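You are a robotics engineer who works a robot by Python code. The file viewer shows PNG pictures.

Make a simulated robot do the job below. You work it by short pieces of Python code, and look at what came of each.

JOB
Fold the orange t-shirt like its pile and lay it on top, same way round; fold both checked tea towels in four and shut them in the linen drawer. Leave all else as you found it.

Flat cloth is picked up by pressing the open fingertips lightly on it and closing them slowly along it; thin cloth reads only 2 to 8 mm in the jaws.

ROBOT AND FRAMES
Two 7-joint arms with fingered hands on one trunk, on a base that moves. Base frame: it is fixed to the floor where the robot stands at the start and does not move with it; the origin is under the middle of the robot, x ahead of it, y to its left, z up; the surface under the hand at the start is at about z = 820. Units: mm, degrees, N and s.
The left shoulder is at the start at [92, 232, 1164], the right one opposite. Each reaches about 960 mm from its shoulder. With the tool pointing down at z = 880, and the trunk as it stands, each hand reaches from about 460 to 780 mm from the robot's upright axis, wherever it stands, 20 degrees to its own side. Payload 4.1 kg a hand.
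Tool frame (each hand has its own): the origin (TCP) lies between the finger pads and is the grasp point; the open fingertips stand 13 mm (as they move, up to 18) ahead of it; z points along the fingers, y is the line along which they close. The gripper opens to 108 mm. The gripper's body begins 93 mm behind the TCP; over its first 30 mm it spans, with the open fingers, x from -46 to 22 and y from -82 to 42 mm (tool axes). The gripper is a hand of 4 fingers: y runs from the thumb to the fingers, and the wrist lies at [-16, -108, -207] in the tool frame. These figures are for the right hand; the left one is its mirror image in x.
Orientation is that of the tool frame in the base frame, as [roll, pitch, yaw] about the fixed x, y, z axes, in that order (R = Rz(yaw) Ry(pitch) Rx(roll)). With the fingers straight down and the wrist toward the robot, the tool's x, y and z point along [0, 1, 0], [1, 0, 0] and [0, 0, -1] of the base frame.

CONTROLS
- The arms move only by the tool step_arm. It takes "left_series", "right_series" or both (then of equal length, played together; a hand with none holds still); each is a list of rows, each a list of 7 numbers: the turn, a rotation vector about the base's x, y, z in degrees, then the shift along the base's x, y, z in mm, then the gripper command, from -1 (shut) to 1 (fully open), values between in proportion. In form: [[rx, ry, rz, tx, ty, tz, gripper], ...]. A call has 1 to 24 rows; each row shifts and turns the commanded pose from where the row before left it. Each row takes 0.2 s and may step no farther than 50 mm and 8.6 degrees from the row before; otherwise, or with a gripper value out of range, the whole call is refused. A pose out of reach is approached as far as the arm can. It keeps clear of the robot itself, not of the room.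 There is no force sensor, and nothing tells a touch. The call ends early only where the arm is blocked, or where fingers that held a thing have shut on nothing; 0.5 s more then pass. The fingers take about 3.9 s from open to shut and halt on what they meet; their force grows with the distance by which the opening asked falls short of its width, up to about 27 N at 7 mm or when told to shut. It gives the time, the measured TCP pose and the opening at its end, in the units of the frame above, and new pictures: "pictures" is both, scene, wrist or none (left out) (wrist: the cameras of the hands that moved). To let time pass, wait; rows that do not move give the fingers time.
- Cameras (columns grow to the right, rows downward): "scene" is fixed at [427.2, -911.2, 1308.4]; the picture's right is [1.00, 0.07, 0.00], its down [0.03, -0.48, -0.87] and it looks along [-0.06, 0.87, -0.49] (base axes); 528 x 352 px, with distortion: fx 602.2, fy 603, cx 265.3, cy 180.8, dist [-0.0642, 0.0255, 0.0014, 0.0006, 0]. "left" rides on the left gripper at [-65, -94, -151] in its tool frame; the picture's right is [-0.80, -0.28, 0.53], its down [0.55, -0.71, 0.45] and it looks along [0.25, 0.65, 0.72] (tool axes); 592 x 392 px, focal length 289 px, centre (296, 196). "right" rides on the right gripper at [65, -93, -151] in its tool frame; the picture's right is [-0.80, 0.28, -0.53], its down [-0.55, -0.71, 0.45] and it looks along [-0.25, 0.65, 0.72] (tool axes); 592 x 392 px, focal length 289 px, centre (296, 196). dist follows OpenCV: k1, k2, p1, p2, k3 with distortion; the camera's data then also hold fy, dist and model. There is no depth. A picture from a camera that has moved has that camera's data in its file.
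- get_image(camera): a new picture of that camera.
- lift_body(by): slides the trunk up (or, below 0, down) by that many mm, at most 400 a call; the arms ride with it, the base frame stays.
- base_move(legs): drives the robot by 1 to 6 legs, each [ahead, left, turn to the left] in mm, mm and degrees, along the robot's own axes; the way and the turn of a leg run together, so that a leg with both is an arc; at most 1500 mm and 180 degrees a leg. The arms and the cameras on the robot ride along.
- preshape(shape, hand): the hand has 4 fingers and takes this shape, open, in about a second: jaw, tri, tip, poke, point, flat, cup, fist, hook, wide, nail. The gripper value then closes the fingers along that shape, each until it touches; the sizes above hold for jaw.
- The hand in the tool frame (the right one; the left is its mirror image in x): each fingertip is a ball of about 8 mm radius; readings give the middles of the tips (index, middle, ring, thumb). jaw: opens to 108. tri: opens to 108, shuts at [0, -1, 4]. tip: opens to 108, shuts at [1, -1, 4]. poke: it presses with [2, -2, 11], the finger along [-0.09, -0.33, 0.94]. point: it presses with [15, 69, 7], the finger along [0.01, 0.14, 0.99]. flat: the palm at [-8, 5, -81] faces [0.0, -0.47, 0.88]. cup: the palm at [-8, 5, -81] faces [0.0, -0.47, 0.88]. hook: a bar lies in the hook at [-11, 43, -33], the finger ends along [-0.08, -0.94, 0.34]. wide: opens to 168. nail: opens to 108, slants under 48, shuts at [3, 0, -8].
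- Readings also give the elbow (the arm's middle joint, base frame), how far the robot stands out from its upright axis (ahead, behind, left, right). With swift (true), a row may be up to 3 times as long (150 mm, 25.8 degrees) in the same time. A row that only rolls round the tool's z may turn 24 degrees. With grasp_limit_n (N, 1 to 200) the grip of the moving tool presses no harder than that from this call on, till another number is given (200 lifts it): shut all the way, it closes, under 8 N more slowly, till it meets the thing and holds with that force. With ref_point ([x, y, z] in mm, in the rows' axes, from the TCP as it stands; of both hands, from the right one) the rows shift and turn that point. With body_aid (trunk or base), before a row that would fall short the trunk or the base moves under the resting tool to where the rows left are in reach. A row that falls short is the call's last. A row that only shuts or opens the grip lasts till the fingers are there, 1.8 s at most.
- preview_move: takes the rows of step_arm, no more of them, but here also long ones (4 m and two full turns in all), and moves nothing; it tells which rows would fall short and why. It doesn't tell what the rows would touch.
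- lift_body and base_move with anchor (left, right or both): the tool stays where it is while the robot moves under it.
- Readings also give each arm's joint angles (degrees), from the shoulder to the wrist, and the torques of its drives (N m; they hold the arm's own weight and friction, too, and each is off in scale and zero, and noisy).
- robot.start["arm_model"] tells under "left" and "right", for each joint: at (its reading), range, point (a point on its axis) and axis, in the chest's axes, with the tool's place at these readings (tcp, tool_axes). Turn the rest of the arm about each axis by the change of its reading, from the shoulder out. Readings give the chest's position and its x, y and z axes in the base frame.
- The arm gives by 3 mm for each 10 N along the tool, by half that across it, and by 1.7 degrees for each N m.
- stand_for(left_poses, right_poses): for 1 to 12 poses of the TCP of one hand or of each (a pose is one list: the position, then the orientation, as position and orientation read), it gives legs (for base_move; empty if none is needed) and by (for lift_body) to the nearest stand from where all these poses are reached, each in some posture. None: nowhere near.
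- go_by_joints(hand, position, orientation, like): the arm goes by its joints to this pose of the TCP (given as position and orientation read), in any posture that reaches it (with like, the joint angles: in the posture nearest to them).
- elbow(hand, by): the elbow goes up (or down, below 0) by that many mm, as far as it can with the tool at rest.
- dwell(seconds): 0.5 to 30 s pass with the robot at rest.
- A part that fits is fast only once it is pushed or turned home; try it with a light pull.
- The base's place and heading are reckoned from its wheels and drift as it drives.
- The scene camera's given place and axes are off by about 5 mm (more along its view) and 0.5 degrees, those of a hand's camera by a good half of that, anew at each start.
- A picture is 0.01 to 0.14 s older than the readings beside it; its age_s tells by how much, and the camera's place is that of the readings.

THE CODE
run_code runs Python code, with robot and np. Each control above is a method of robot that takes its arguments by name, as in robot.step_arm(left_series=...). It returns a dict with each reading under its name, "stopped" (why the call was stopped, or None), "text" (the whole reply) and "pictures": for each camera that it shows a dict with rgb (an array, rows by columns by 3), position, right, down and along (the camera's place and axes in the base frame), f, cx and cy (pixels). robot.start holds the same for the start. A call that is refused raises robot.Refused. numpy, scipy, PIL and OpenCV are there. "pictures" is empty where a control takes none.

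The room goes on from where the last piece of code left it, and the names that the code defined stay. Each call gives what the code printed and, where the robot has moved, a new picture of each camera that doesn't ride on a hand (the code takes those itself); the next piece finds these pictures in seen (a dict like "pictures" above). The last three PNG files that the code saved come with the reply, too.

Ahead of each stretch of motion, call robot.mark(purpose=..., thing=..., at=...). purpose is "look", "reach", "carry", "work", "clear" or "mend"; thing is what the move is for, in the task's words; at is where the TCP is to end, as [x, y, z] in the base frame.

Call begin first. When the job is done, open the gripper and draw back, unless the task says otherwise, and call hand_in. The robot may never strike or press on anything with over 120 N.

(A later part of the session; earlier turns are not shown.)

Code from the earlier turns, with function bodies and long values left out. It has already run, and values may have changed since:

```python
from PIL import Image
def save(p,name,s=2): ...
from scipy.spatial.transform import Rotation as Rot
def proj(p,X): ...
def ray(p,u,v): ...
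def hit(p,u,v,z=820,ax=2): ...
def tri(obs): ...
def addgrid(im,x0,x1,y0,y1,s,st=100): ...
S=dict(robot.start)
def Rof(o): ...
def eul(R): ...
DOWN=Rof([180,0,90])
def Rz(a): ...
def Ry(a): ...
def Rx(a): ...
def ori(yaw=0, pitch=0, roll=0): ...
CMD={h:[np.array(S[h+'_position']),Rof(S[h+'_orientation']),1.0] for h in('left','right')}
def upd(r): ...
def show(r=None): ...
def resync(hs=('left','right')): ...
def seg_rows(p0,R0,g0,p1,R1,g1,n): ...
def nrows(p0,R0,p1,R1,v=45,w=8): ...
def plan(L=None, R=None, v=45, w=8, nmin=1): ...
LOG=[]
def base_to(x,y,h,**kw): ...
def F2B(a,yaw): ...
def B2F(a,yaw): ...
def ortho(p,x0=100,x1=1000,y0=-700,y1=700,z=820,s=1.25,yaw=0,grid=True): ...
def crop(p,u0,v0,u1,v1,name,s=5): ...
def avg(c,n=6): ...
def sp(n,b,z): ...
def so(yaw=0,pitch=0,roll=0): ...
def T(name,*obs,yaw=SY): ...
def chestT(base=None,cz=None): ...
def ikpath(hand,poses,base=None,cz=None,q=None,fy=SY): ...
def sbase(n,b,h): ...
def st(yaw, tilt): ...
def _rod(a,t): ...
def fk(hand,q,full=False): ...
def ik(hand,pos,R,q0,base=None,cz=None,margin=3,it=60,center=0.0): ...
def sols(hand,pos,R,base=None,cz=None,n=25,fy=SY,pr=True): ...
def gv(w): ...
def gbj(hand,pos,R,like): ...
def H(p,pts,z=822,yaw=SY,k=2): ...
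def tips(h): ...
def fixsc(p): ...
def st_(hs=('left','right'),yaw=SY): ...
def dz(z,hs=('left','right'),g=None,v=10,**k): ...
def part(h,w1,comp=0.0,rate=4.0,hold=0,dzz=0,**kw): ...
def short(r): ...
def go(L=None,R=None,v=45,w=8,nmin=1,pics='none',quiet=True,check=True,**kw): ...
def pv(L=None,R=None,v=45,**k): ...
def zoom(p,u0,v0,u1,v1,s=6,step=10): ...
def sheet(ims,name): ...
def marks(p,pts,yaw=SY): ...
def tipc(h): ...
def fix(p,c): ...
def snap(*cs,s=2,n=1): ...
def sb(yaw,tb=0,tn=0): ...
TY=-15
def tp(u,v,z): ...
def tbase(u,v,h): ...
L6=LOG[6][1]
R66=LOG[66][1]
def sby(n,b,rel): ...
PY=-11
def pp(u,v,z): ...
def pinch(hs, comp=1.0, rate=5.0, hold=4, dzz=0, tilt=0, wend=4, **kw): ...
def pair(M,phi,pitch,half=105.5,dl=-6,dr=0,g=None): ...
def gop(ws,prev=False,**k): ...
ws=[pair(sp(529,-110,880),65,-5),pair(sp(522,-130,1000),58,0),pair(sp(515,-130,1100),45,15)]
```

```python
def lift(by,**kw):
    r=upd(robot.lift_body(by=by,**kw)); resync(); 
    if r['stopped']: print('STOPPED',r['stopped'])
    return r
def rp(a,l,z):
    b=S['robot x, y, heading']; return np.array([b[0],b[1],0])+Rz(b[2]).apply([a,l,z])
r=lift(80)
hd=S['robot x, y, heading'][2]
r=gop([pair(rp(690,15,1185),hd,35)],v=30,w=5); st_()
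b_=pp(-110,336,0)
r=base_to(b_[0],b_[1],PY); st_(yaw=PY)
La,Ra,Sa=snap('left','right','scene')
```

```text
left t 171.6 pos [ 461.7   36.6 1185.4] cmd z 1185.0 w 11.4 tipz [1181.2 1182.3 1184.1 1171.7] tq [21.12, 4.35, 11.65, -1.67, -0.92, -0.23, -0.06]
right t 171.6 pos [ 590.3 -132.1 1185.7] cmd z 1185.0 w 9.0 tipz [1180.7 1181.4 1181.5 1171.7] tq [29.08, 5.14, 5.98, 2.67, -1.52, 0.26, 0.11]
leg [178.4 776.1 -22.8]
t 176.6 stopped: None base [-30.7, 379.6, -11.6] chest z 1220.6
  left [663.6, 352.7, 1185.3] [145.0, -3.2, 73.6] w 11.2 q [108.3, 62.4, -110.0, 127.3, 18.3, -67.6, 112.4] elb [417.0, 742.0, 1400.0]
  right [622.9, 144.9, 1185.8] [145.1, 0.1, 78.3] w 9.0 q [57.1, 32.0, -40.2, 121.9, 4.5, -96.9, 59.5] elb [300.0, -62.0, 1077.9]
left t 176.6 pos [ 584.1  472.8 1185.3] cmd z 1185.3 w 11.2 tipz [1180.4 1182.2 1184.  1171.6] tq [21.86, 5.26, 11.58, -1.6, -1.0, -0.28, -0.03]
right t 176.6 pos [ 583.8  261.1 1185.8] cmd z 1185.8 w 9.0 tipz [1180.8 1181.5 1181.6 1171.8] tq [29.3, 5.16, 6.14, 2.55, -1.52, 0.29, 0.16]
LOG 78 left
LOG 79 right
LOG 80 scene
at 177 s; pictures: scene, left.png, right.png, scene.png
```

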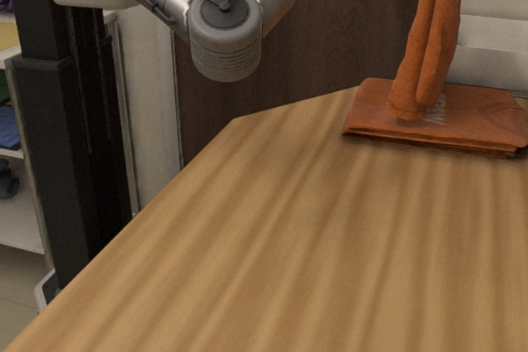

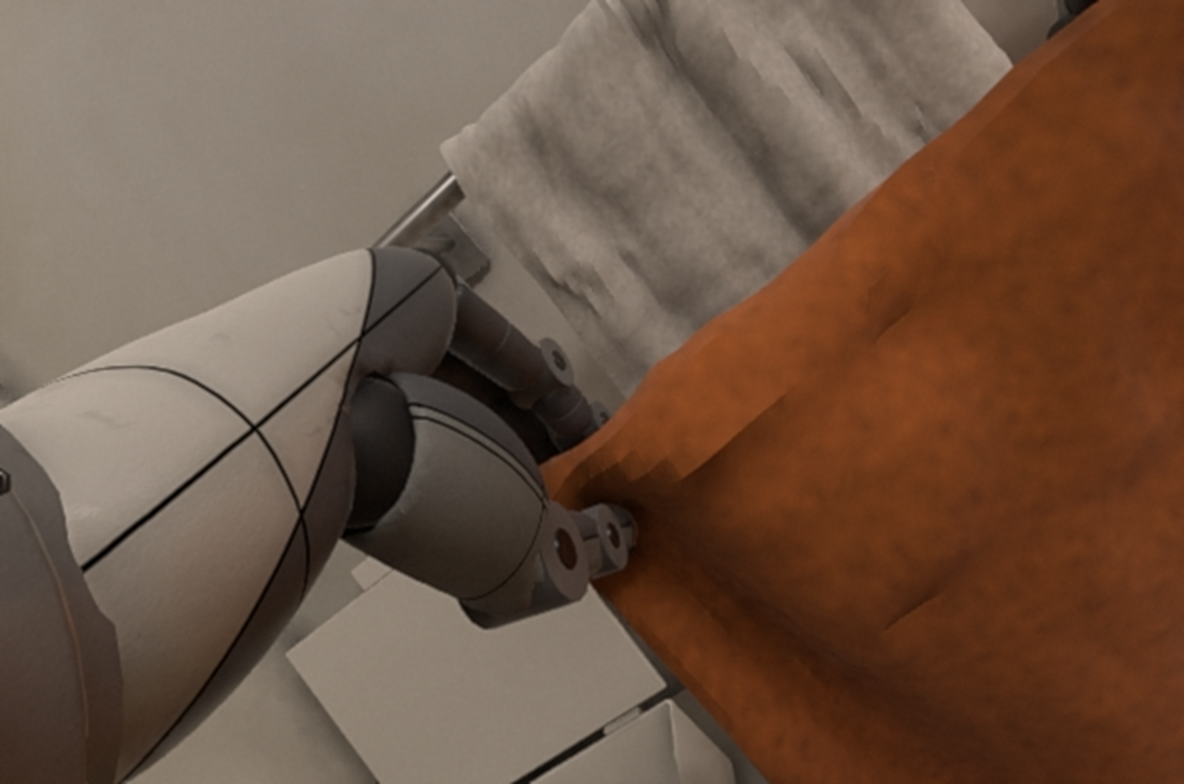

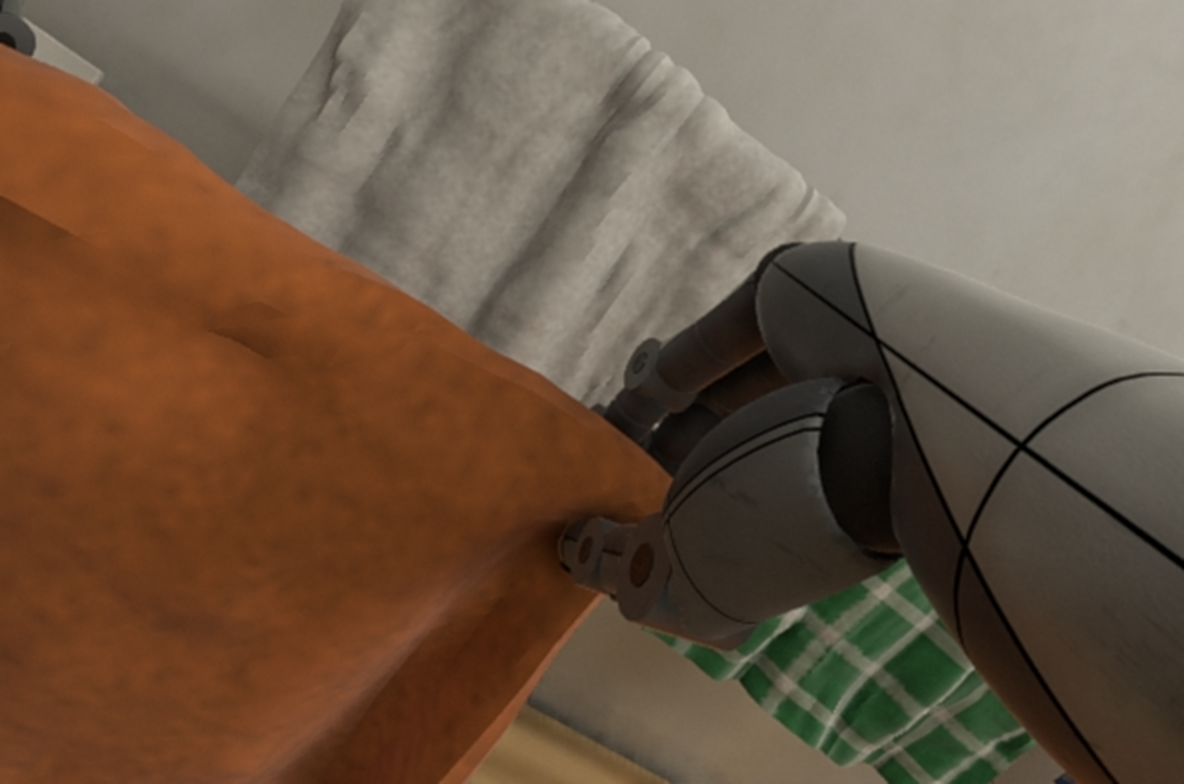

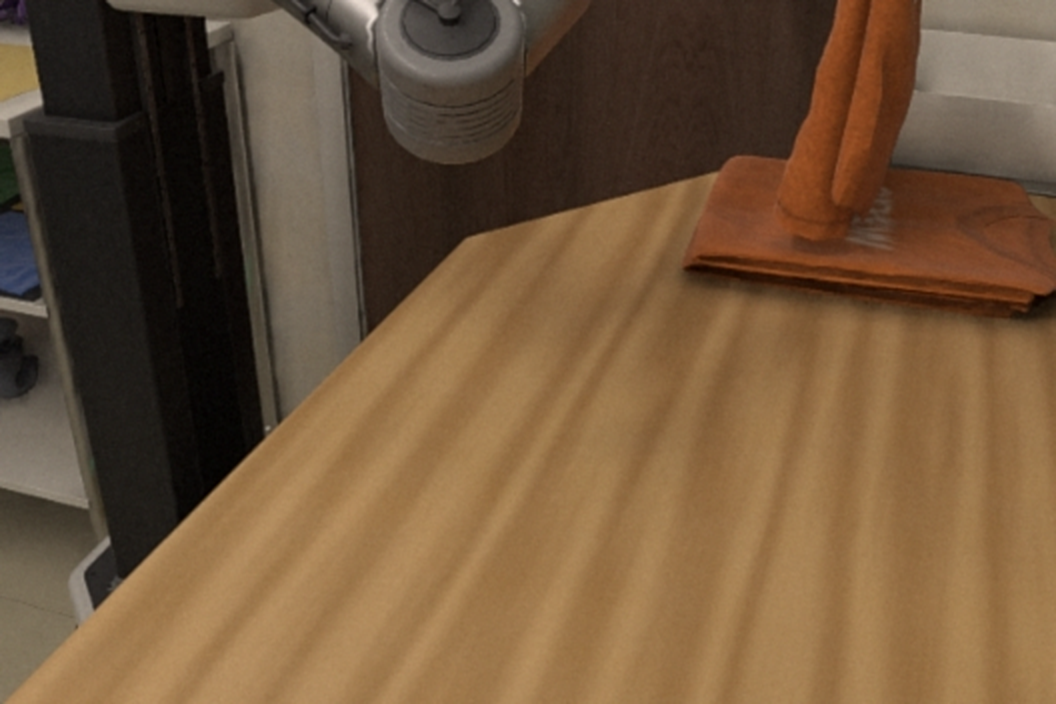

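```python
L75=LOG[75][1];R76=LOG[76][1]
X=T('lid corner',(L6,303,233,2),(L75,394,157,2),yaw=PY); print(proj(La,X)*2+.5,'seen 287,653')
T('lid corner',(L6,303,233,2),(La,287,653,2),yaw=PY)
X=T('lid hinge R',(L6,540,303,2),(L75,524,241,2),yaw=PY); print(proj(La,X)*2+.5,'seen 667,686')
T('white top notch',(La,597,2,2),(Ra,650,50,2),yaw=PY)
for u,v in[(441,148),(380,243),(597,2)]: print([B2F(La['position']+ray(La,u/2,v/2)*t,PY).round() for t in(380,420,460)])
X=tp(745.5,-178.5,1047); print(proj(Ra,X)*2, proj(Ra,tp(748,133,1055))*2)
def hitf(p,u,v,val,ax,yaw,k=2):
    o=B2F(p['position'],yaw); d=B2F(ray(p,(u+.5)/k-.5,(v+.5)/k-.5),yaw); return (o+d*(val-o[ax])/d[ax]).round()
print([hitf(Sa,u,v,232,1,PY) for u,v in[(830,238),(790,232),(850,207),(880,200)]])
print([hitf(Ra,u,v,775,0,PY) for u,v in[(845,215),(650,50),(590,2)]],[hitf(La,u,v,775,0,PY) for u,v in[(441,148),(597,2),(380,243)]])
H(Ra,[(535,705),(665,780)],z=820,yaw=TY)
Image.fromarray(zoom(Sa,340,0,528,170,5)).save('a.png')
```

```text
lid corner [1034.7  661.4 1140.6] frame [ 889.5  846.7 1140.6] [array([-0.1, -0.1]), array([0. , 0.1])]
[323.39373013 624.93466576] seen 287,653
lid corner [1274.5  867.4 1096.8] frame [1085.6 1094.6 1096.8] [array([0.1, 0.2]), array([-0.1, -0.2])]
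lid hinge R [930.5 406.3 918.4] frame [835.9 576.4 918.4] [array([0.3, 0.7]), array([-0.1, -0.6])]
[699.31507038 662.13505982] seen 667,686
white top notch [ 859.8  168.2 1356.2] frame [ 811.9  329.1 1356.2] [array([-1.5, -2.5]), array([-1.7,  2.3])]
[array([ 781.,  455., 1346.]), array([ 820.,  459., 1356.]), array([ 859.,  463., 1366.])]
[array([ 773.,  519., 1329.]), array([ 811.,  530., 1337.]), array([ 849.,  540., 1346.])]
[array([ 775.,  338., 1343.]), array([ 813.,  329., 1353.]), array([ 851.,  321., 1363.])]
[951.55057084 833.38490877] [667.42129912 644.43455817]
[array([581., 232., 870.]), array([545., 232., 872.]), array([595., 232., 902.]), array([621., 232., 912.])]
[array([ 775.,  180., 1354.]), array([ 775.,  329., 1349.]), array([ 775.,  368., 1347.])] [array([ 775.,  454., 1345.]), array([ 775.,  338., 1344.]), array([ 775.,  520., 1330.])]
[(904, 100), (902, -81)]
at 177 s; pictures: a.png
```

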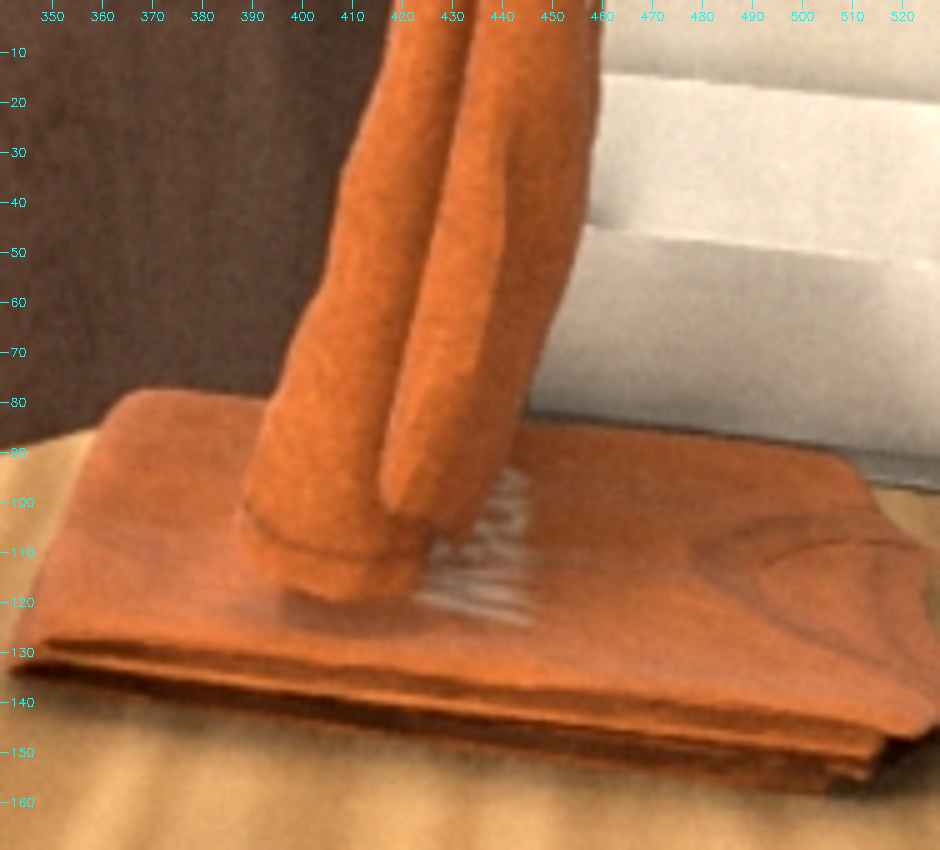

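```python
X=T('hinge R',(L6,540,303,2),(L75,524,241,2),(R76,475,82,2),(R66,543,125,2),yaw=PY)
X=T('hinge R',(L6,540,303,2),(R76,475,82,2),yaw=PY)
Xp=B2F(X,PY); print(hitf(La,667,686,Xp[2],2,PY),hitf(La,667,686,Xp[0],0,PY))
X=T('lid top left',(L6,303,233,2),(L75,394,157,2),(R66,585,22,2),yaw=PY); Xp=B2F(X,PY); print(hitf(La,287,653,Xp[0],0,PY))
X=T('green BL',(LOG[44][1],29,347,2),(LOG[3][1],41,344,2),(LOG[55][1],172,293,2),yaw=PY)
X2=T('green BL',(L75,640,128,2),(R76,583,163,2),yaw=PY)
print(hitf(Ra,645,628,1055,2,PY),hitf(Ra,720,678,1055,2,PY))
sheet([zoom(Ra,300,285,420,392,6),zoom(La,300,300,400,392,6)],'a.png')
```

```text
hinge R [922.7 401.9 923.7] frame [829.  570.6 923.7] [array([0. , 0.6]), array([-1.4, -0.5]), array([0.7, 2.4]), array([-0.3, -0.6])]
hinge R [911.3 394.3 932.1] frame [819.4 560.9 932.1] [array([-0., -0.]), array([0., 0.])]
[817. 604. 932.] [819. 605. 930.]
lid top left [1045.8  670.8 1140.1] frame [ 898.6  858.  1140.1] [array([-0.6, -0.5]), array([ 0.6, -0.6]), array([-0.9, -0.1])]
[ 899.  906. 1139.]
green BL [ 758.3  -64.6 1053.9] frame [ 756.7   81.3 1053.9] [array([-0.7,  1.3]), array([-0. ,  0.3]), array([ 0.6, -1.9])]
green BL [ 736.2  -68.  1064.2] frame [ 735.6   73.7 1064.2] [array([-0.8, -1.1]), array([-0.8,  1.1])]
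[ 760.  101. 1055.] [ 751.   31. 1055.]
at 177 s; pictures: a.png
```

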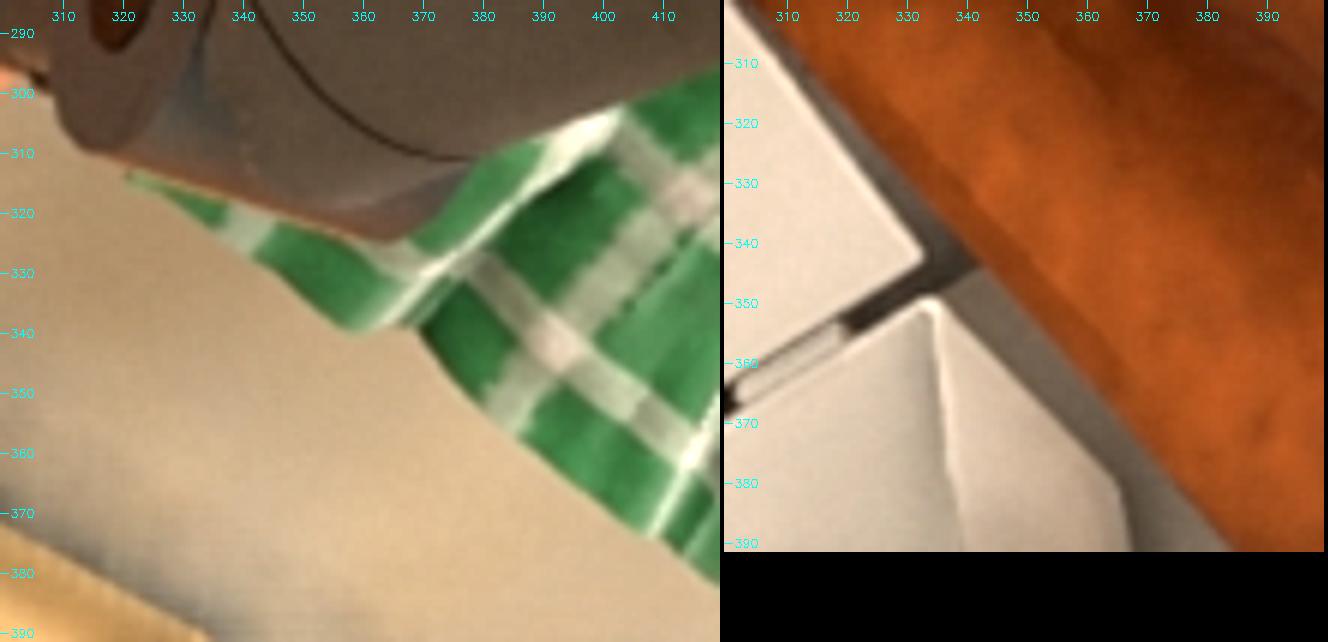

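```python
print(hitf(Sa,810,248,846,2,PY))
def chain(rows,L=317,N=16,tau=0.08,delay=0.09,damp=0.3,z0=1185-846,u0=584,dt=0.002):
    # rows: (du,dz) per 0.2 s ; returns tip touchdown
    cmd=np.vstack([[u0,z0],np.array([u0,z0])+np.cumsum(rows,0)]); T_=0.2*len(rows)+0.6
    x=np.array([[u0,z0-L*i/N] for i in range(N+1)],float); v=np.zeros_like(x); h=x[0].copy();h1=h.copy(); l=L/N; log=[]
    for k in range(int(T_/dt)):
        t=k*dt; s=np.clip((t-delay)/0.2,0,len(rows)); c=np.array([np.interp(s,range(len(cmd)),cmd[:,j]) for j in(0,1)])
        h1+=(c-h1)*dt/tau; h+=(h1-h)*dt/tau
        v[:,1]-=9810*dt; v*=1-damp*dt; p=x+v*dt; p[0]=h
        w=np.ones(N+1);w[0]=0;w[-1]=2
        for it in range(2):
            d=p[1:]-p[:-1]; n=np.linalg.norm(d,axis=1); e=d/n[:,None]
            A=np.diag(w[:-1]+w[1:]); off=-w[1:-1]*np.sum(e[:-1]*e[1:],1); A+=np.diag(off,1)+np.diag(off,-1)
            lam=np.linalg.solve(A,n-l); p[:-1]+=(w[:-1]*lam)[:,None]*e; p[1:]-=(w[1:]*lam)[:,None]*e
        v=(p-x)/dt; x=p; log.append((t,h[0],x[-1,0],x[5,0]))
        if x[-1,1]<0: break
    log=np.array(log); return dict(t=round(t,2),hand=round(h[0]),handmax=round(log[:,1].max()),tip=round(x[-1,0]),vtip=round(v[-3:,0].mean()),tipmax=round(log[:,2].max()),atTowel=round(log[:,3].max()),slope=round(np.degrees(np.arctan2(*(x[-1]-x[-5])*[1,-1]))))
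back=[(-30,-33)]*6
for name,rows in dict(a=[(41,0)]*4+back,b=[(25,0),(47,0),(47,0),(47,0),(-8,-16)]+back,c=[(22,0)]*3+[(48,0),(48,0),(0,-12)]+back,d=[(20,0)]*3+[(10,0),(48,0),(48,0),(-5,-20)]+back,e=[(17.5,0)]*4+[(48,0),(48,0),(-5,-20)]+back,f=[(35,0),(35,0),(48,0),(48,0),(-5,-20)]+back).items():
    print(name)
    for kw in(dict(),dict(tau=0.11,delay=0.04),dict(tau=0.04,delay=0.17),dict(damp=2.5)): print('  ',chain(np.array(rows,float),**kw))
```

```text
[563. 261. 846.]
a
   {'t': 1.21, 'hand': 721, 'handmax': 733, 'tip': 779, 'vtip': -92, 'tipmax': 780, 'atTowel': 748, 'slope': 13}
   {'t': 1.2, 'hand': 719, 'handmax': 727, 'tip': 773, 'vtip': -98, 'tipmax': 774, 'atTowel': 741, 'slope': 13}
   {'t': 1.22, 'hand': 722, 'handmax': 741, 'tip': 783, 'vtip': -66, 'tipmax': 785, 'atTowel': 758, 'slope': 10}
   {'t': 1.19, 'hand': 723, 'handmax': 733, 'tip': 767, 'vtip': 95, 'tipmax': 767, 'atTowel': 742, 'slope': 6}
b
   {'t': 1.32, 'hand': 728, 'handmax': 741, 'tip': 791, 'vtip': -268, 'tipmax': 801, 'atTowel': 758, 'slope': 18}
   {'t': 1.3, 'hand': 728, 'handmax': 737, 'tip': 784, 'vtip': -219, 'tipmax': 793, 'atTowel': 752, 'slope': 15}
   {'t': 1.35, 'hand': 727, 'handmax': 746, 'tip': 797, 'vtip': -336, 'tipmax': 807, 'atTowel': 765, 'slope': 24}
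   {'t': 1.3, 'hand': 730, 'handmax': 741, 'tip': 788, 'vtip': -42, 'tipmax': 788, 'atTowel': 752, 'slope': 15}
c
   {'t': 1.56, 'hand': 727, 'handmax': 742, 'tip': 801, 'vtip': -82, 'tipmax': 803, 'atTowel': 752, 'slope': 19}
   {'t': 1.53, 'hand': 727, 'handmax': 737, 'tip': 790, 'vtip': -46, 'tipmax': 791, 'atTowel': 748, 'slope': 15}
   {'t': 1.61, 'hand': 722, 'handmax': 746, 'tip': 811, 'vtip': -204, 'tipmax': 818, 'atTowel': 756, 'slope': 26}
   {'t': 1.52, 'hand': 731, 'handmax': 742, 'tip': 785, 'vtip': 43, 'tipmax': 785, 'atTowel': 749, 'slope': 13}
d
   {'t': 1.75, 'hand': 728, 'handmax': 743, 'tip': 823, 'vtip': -55, 'tipmax': 824, 'atTowel': 756, 'slope': 23}
   {'t': 1.71, 'hand': 729, 'handmax': 738, 'tip': 809, 'vtip': 29, 'tipmax': 809, 'atTowel': 751, 'slope': 18}
   {'t': 1.8, 'hand': 722, 'handmax': 747, 'tip': 834, 'vtip': -226, 'tipmax': 841, 'atTowel': 759, 'slope': 28}
   {'t': 1.66, 'hand': 737, 'handmax': 743, 'tip': 780, 'vtip': 194, 'tipmax': 780, 'atTowel': 749, 'slope': 9}
e
   {'t': 1.74, 'hand': 728, 'handmax': 743, 'tip': 821, 'vtip': -93, 'tipmax': 822, 'atTowel': 756, 'slope': 23}
   {'t': 1.71, 'hand': 729, 'handmax': 738, 'tip': 808, 'vtip': -12, 'tipmax': 808, 'atTowel': 751, 'slope': 19}
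   {'t': 1.8, 'hand': 722, 'handmax': 747, 'tip': 830, 'vtip': -267, 'tipmax': 839, 'atTowel': 760, 'slope': 29}
   {'t': 1.66, 'hand': 737, 'handmax': 743, 'tip': 783, 'vtip': 168, 'tipmax': 783, 'atTowel': 750, 'slope': 10}
f
   {'t': 1.28, 'hand': 735, 'handmax': 743, 'tip': 791, 'vtip': -112, 'tipmax': 793, 'atTowel': 755, 'slope': 14}
   {'t': 1.26, 'hand': 733, 'handmax': 738, 'tip': 784, 'vtip': -91, 'tipmax': 785, 'atTowel': 750, 'slope': 12}
   {'t': 1.3, 'hand': 737, 'handmax': 747, 'tip': 798, 'vtip': -130, 'tipmax': 799, 'atTowel': 760, 'slope': 16}
   {'t': 1.26, 'hand': 737, 'handmax': 743, 'tip': 782, 'vtip': 68, 'tipmax': 782, 'atTowel': 751, 'slope': 10}
at 177 s; pictures: none, as the robot has not moved
```

```python
path=[(607,1185),(630,1185),(654,1185),(703,1185),(752,1185),(750,1168),(738,1124),(715,1081),(680,1047),(646,1014),(612,981),(578,948),(548,918),(524,895),(512,884)]
ws=[pair(pp(u,370 if i>1 else 368+i,z),PY-0.3,35) for i,(u,z) in enumerate(path)]
rows,cur=plan([w[0] for w in ws],[w[1] for w in ws],v=50); print(len(rows['left']))
print(robot.preview_move(left_series=rows['left'],right_series=rows['right'])['text'][:300]); show()
ikpath('right',[w[1][:2] for w in ws[::2]],fy=PY);ikpath('left',[w[0][:2] for w in ws[::2]],fy=PY);
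```

```text
15
every row is in reach
left fingertips at the last pose, as now bent (base frame): [[603.0, 356.0, 887.0], [610.0, 374.0, 889.0], [609.0, 392.0, 891.0], [588.0, 369.0, 878.0]]
right fingertips at the last pose, as now bent (base frame): [[567.0, 169.0, 887.0], [562.0, 150.0, 888.0], [554.0, 134.0, 88
t 176.6 stopped: None base [-30.7, 379.6, -11.6] chest z 1220.6
  left [663.6, 352.7, 1185.3] [145.0, -3.2, 73.6] w 11.2 q [108.3, 62.4, -110.0, 127.3, 18.3, -67.6, 112.4] elb [417.0, 742.0, 1400.0]
  right [622.9, 144.9, 1185.8] [145.1, 0.1, 78.3] w 9.0 q [57.1, 32.0, -40.2, 121.9, 4.5, -96.9, 59.5] elb [300.0, -62.0, 1077.9]
right [ 606.  263. 1185.] q [ 58.  32. -40. 118.   5. -93.  59.] err 0.0 0.0 elb [ 316.   -1. 1078.]
right [ 653.  265. 1185.] q [ 60.  31. -40. 109.   6. -86.  58.] err 0.0 0.0 elb [ 324.    8. 1089.]
right [ 751.  265. 1185.] q [ 66.  28. -41.  87.   8. -71.  56.] err 0.2 0.0 elb [ 344.   38. 1119.]
right [ 737.  265. 1124.] q [ 59.  28. -43.  90.   3. -69.  59.] err 0.0 0.0 elb [ 326.   28. 1077.]
right [ 679.  265. 1047.] q [ 49.  28. -46. 100.  -6. -71.  64.] err 0.2 0.0 elb [ 283.    6. 1016.]
right [611. 265. 981.] q [ 38.  29. -49. 109. -16. -73.  67.] err 0.2 0.0 elb [231. -12. 965.]
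right [547. 265. 918.] q [ 28.  29. -54. 113. -26. -73.  71.] err 0.1 0.0 elb [174. -24. 925.]
right [511. 265. 884.] q [ 23.  30. -56. 114. -32. -72.  74.] err 0.0 0.0 elb [139. -30. 908.]
left [ 608.  473. 1185.] q [ 108.   61. -110.  123.   19.  -65.  111.] err 0.0 0.0 elb [ 280.  803. 1394.]
left [ 655.  475. 1185.] q [ 107.   58. -110.  114.   20.  -59.  109.] err 0.0 0.0 elb [ 292.  791. 1387.]
left [ 753.  475. 1185.] q [ 104.   51. -109.   92.   23.  -46.  105.] err 0.2 0.0 elb [ 324.  750. 1366.]
left [ 739.  475. 1124.] q [  98.   50. -109.   95.   15.  -49.  110.] err 0.0 0.0 elb [ 331.  758. 1331.]
left [ 681.  475. 1047.] q [  91.   51. -110.  104.    4.  -59.  117.] err 0.3 0.0 elb [ 330.  778. 1291.]
left [613. 475. 981.] q [  85.   51. -113.  113.   -5.  -70.  122.] err 0.2 0.0 elb [ 328.  790. 1250.]
left [549. 475. 918.] q [  78.   49. -116.  118.  -13.  -80.  125.] err 0.1 0.0 elb [ 326.  791. 1201.]
left [513. 475. 884.] q [  73.   47. -119.  119.  -17.  -85.  127.] err 0.0 0.0 elb [ 323.  789. 1171.]
at 178 s; pictures: scene
```

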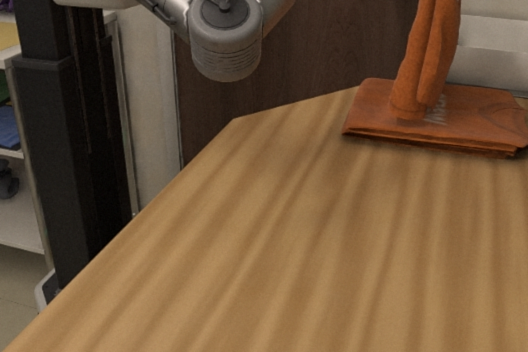

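```python
r=gop(ws[:12],v=50); st_(yaw=PY)
La,Ra,Sa=snap('left','right','scene')
Image.fromarray(zoom(fix(avg('scene',3),'scene'),330,0,528,170,5)).save('scene.png')
```

```text
left t 181.4 pos [578.4 475.3 948.4] cmd z 948.0 w 11.2 tipz [943.4 945.3 946.1 934.7] tq [23.24, 8.39, 11.33, 1.63, -0.89, -0.3, -0.02]
right t 181.4 pos [577.  264.6 948.1] cmd z 948.0 w 9.0 tipz [943.2 943.9 944.  934.1] tq [24.07, 3.66, 4.71, 5.9, -1.55, 0.19, 0.17]
LOG 81 left
LOG 82 right
LOG 83 scene
at 182 s; pictures: scene, left.png, right.png, scene.png
```

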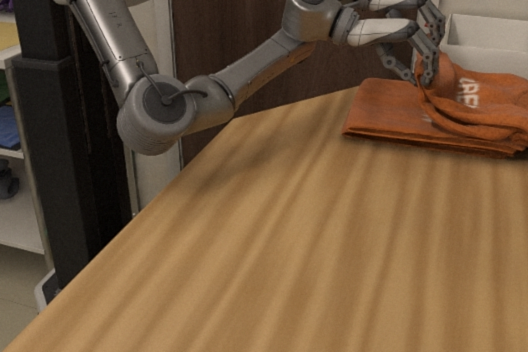

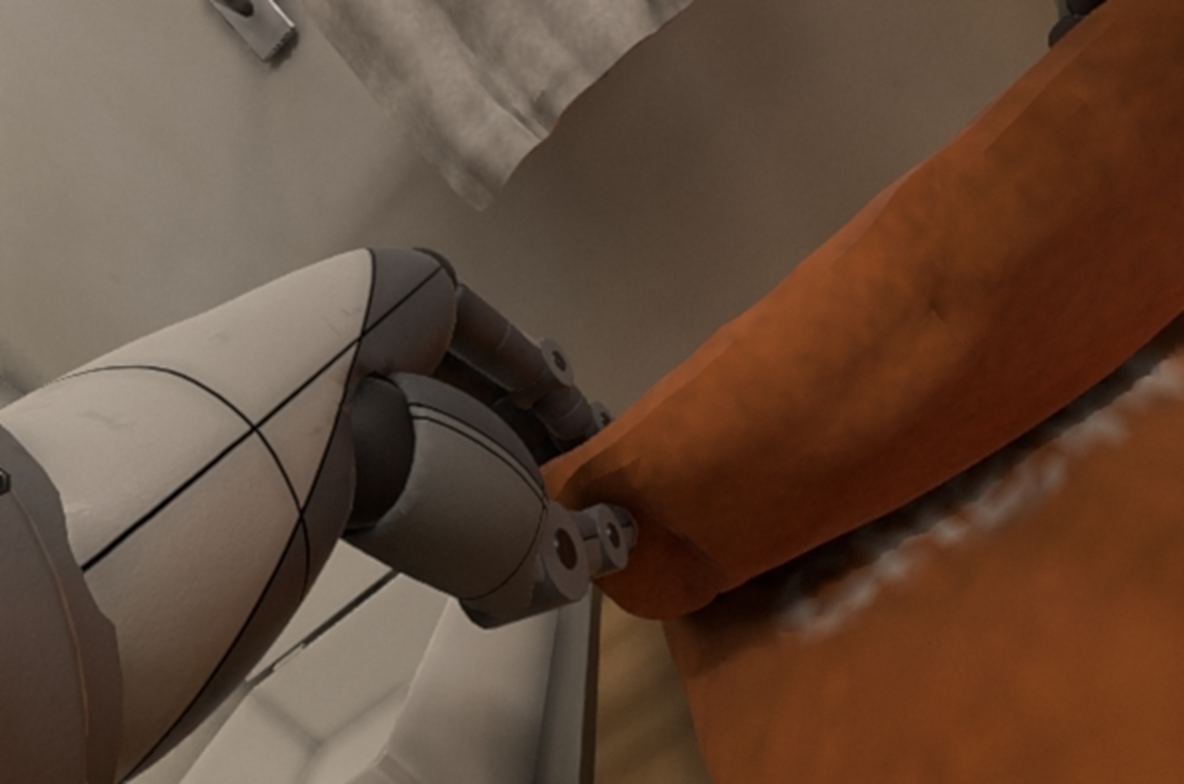

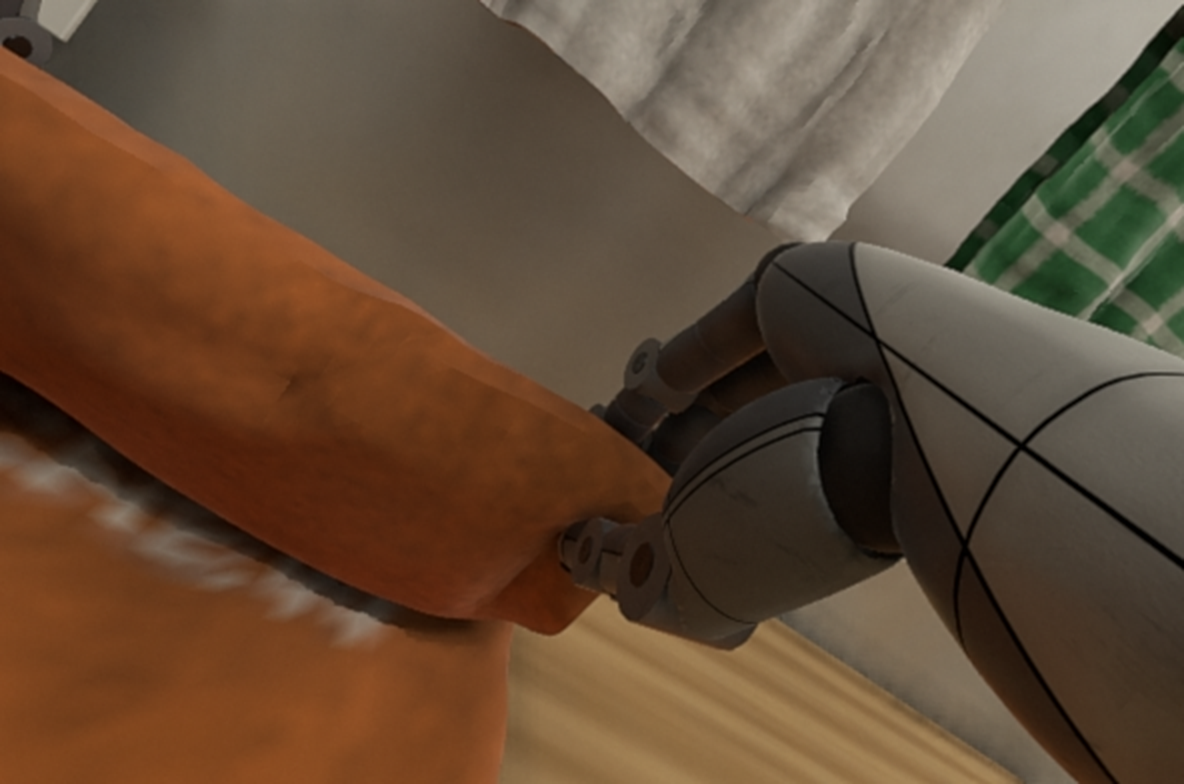

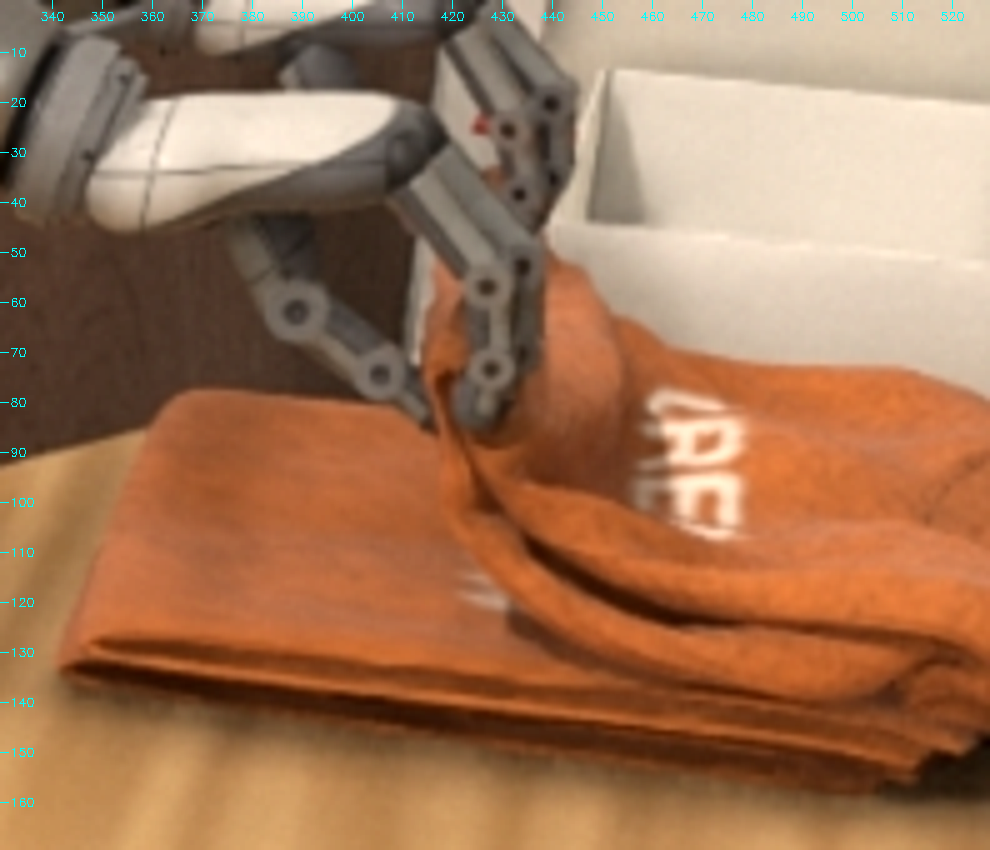

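```python
H(La,[(665,625),(690,700),(712,780),(790,635)],z=846,yaw=PY)
H(Ra,[(512,630),(508,700),(500,780),(370,645)],z=846,yaw=PY)
H(La,[(600,620),(593,780)],z=820,yaw=TY)
H(L6,[(640,478),(800,450),(640,440),(800,408)],z=846,yaw=PY)
H(Ra,[(780,620),(1015,780)],z=820,yaw=TY)
```

```text
[(659, 515), (607, 510), (569, 508), (606, 460)]
[(646, 234), (605, 233), (569, 234), (599, 295)]
[(701, 629), (587, 627)]
[(595, 431), (596, 272), (642, 438), (640, 271)]
[(908, -45), (901, -413)]
at 182 s; pictures: none, as the robot has not moved
```

```python
ws2=[pair(pp(540,371,915),PY-0.3,35),pair(pp(512,371,885),PY-0.3,37),pair(pp(505,371,872),PY-0.3,38)]
r=gop(ws2,v=20); st_(yaw=PY); show()
La,Ra,Sa=snap('left','right','scene')
Image.fromarray(zoom(fix(avg('scene',3),'scene'),280,20,528,170,5)).save('scene.png')
```

```text
left t 184.0 pos [505.4 475.4 872.8] cmd z 872.0 w 10.1 tipz [868.4 871.2 870.9 858.8] tq [18.98, 6.26, 9.13, 3.47, -0.69, -0.16, -0.05]
right t 184.0 pos [502.8 265.6 872.9] cmd z 872.0 w 9.0 tipz [868.6 869.3 869.1 858.6] tq [17.84, 2.48, 4.1, 7.77, -1.12, -0.02, 0.1]
t 184.0 stopped: None base [-30.7, 379.6, -11.6] chest z 1219.7
  left [586.8, 370.2, 872.8] [142.2, -3.7, 74.0] w 10.1 q [70.5, 45.3, -119.0, 116.7, -22.0, -87.4, 127.3] elb [458.0, 711.0, 1154.0]
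  right [544.2, 164.8, 872.9] [142.1, 0.0, 78.9] w 9.0 q [20.4, 29.1, -56.7, 111.6, -38.5, -68.0, 77.2] elb [108.0, -51.0, 902.0]
LOG 84 left
LOG 85 right
LOG 86 scene
at 185 s; pictures: scene, left.png, right.png, scene.png
```

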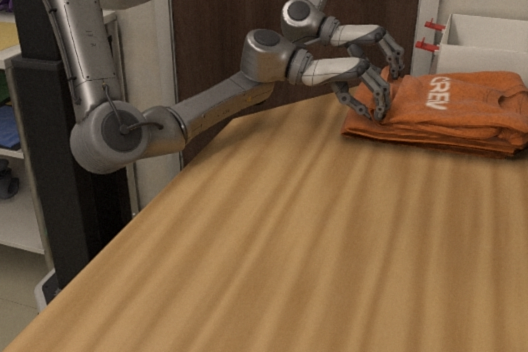

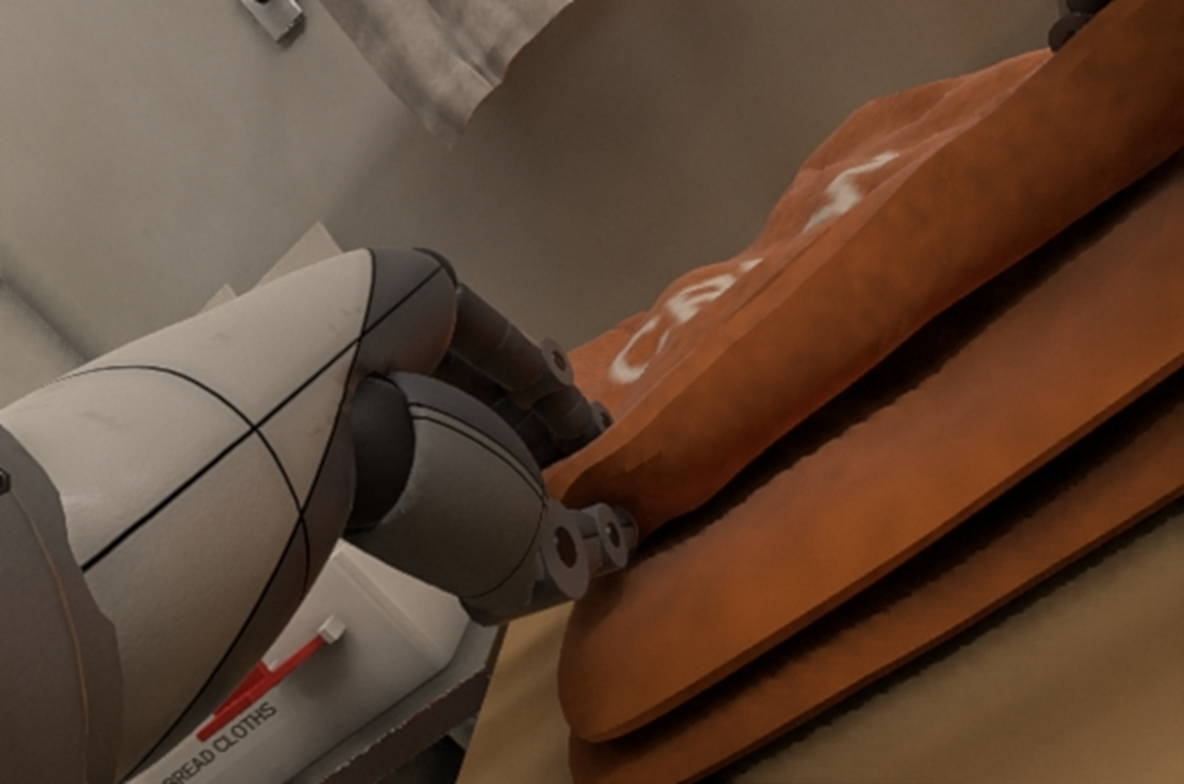

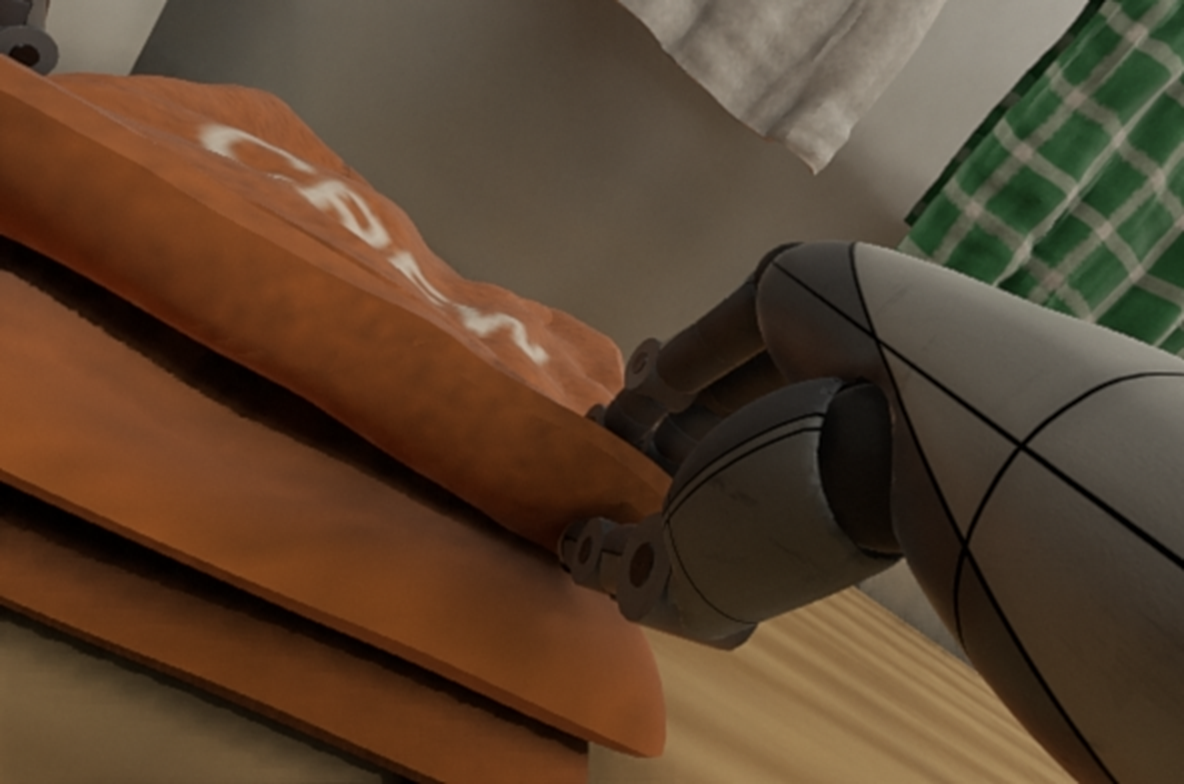

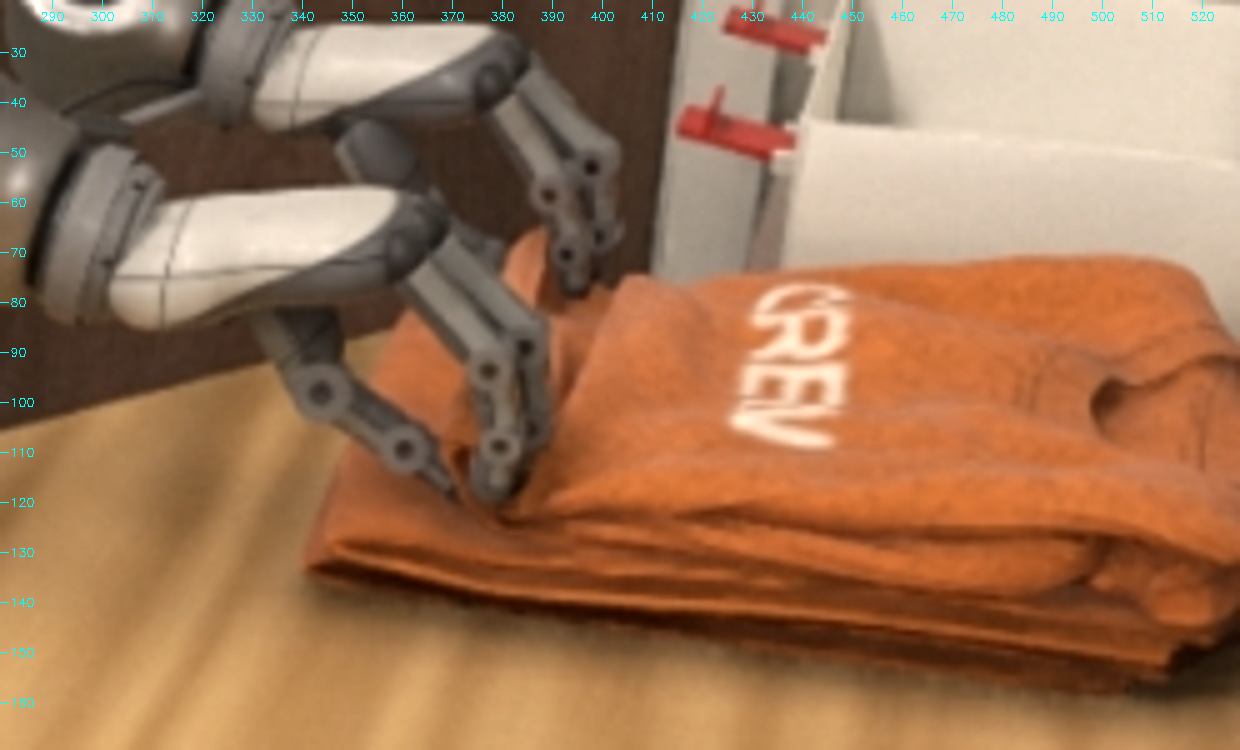

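```python
H(Ra,[(660,755),(0,470)],z=842,yaw=PY);H(La,[(595,740),(1180,355)],z=842,yaw=PY)
r=gop([pair(pp(497,371,871),PY-0.3,38,half=111)],v=6)
robot.mark(purpose='clear',thing='orange t-shirt',at=list(pp(440,371,980)))
g=gv(38)
r=gop([pair(pp(494,371,876),PY,30,half=111,g=g),pair(pp(440,371,886),PY,22,half=111,g=g),pair(pp(470,371,1000),PY,5,half=150,dl=0,g=g)],v=[15,15,30],nmin=[6,1,1]); st_(yaw=PY)
La,Ra,Sa=snap('left','right','scene')
Image.fromarray(zoom(fix(avg('scene',3),'scene'),280,20,528,170,5)).save('scene.png')
```

```text
[(457, 229), (445, 388)]
[(455, 499), (452, 346)]
left t 193.1 pos [469.6 519.4 999.2] cmd z 1000.0 w 37.4 tipz [989.9 988.9 994.3 985.9] tq [19.22, 5.3, 10.61, 0.96, -1.21, 0.0, -0.01]
right t 193.1 pos [468.8 221.3 999.7] cmd z 1000.0 w 39.6 tipz [990.5 990.  994.  986.4] tq [22.92, 4.43, 4.5, 3.76, -1.38, 0.35, 0.06]
LOG 87 left
LOG 88 right
LOG 89 scene
at 193 s; pictures: scene, left.png, right.png, scene.png
```

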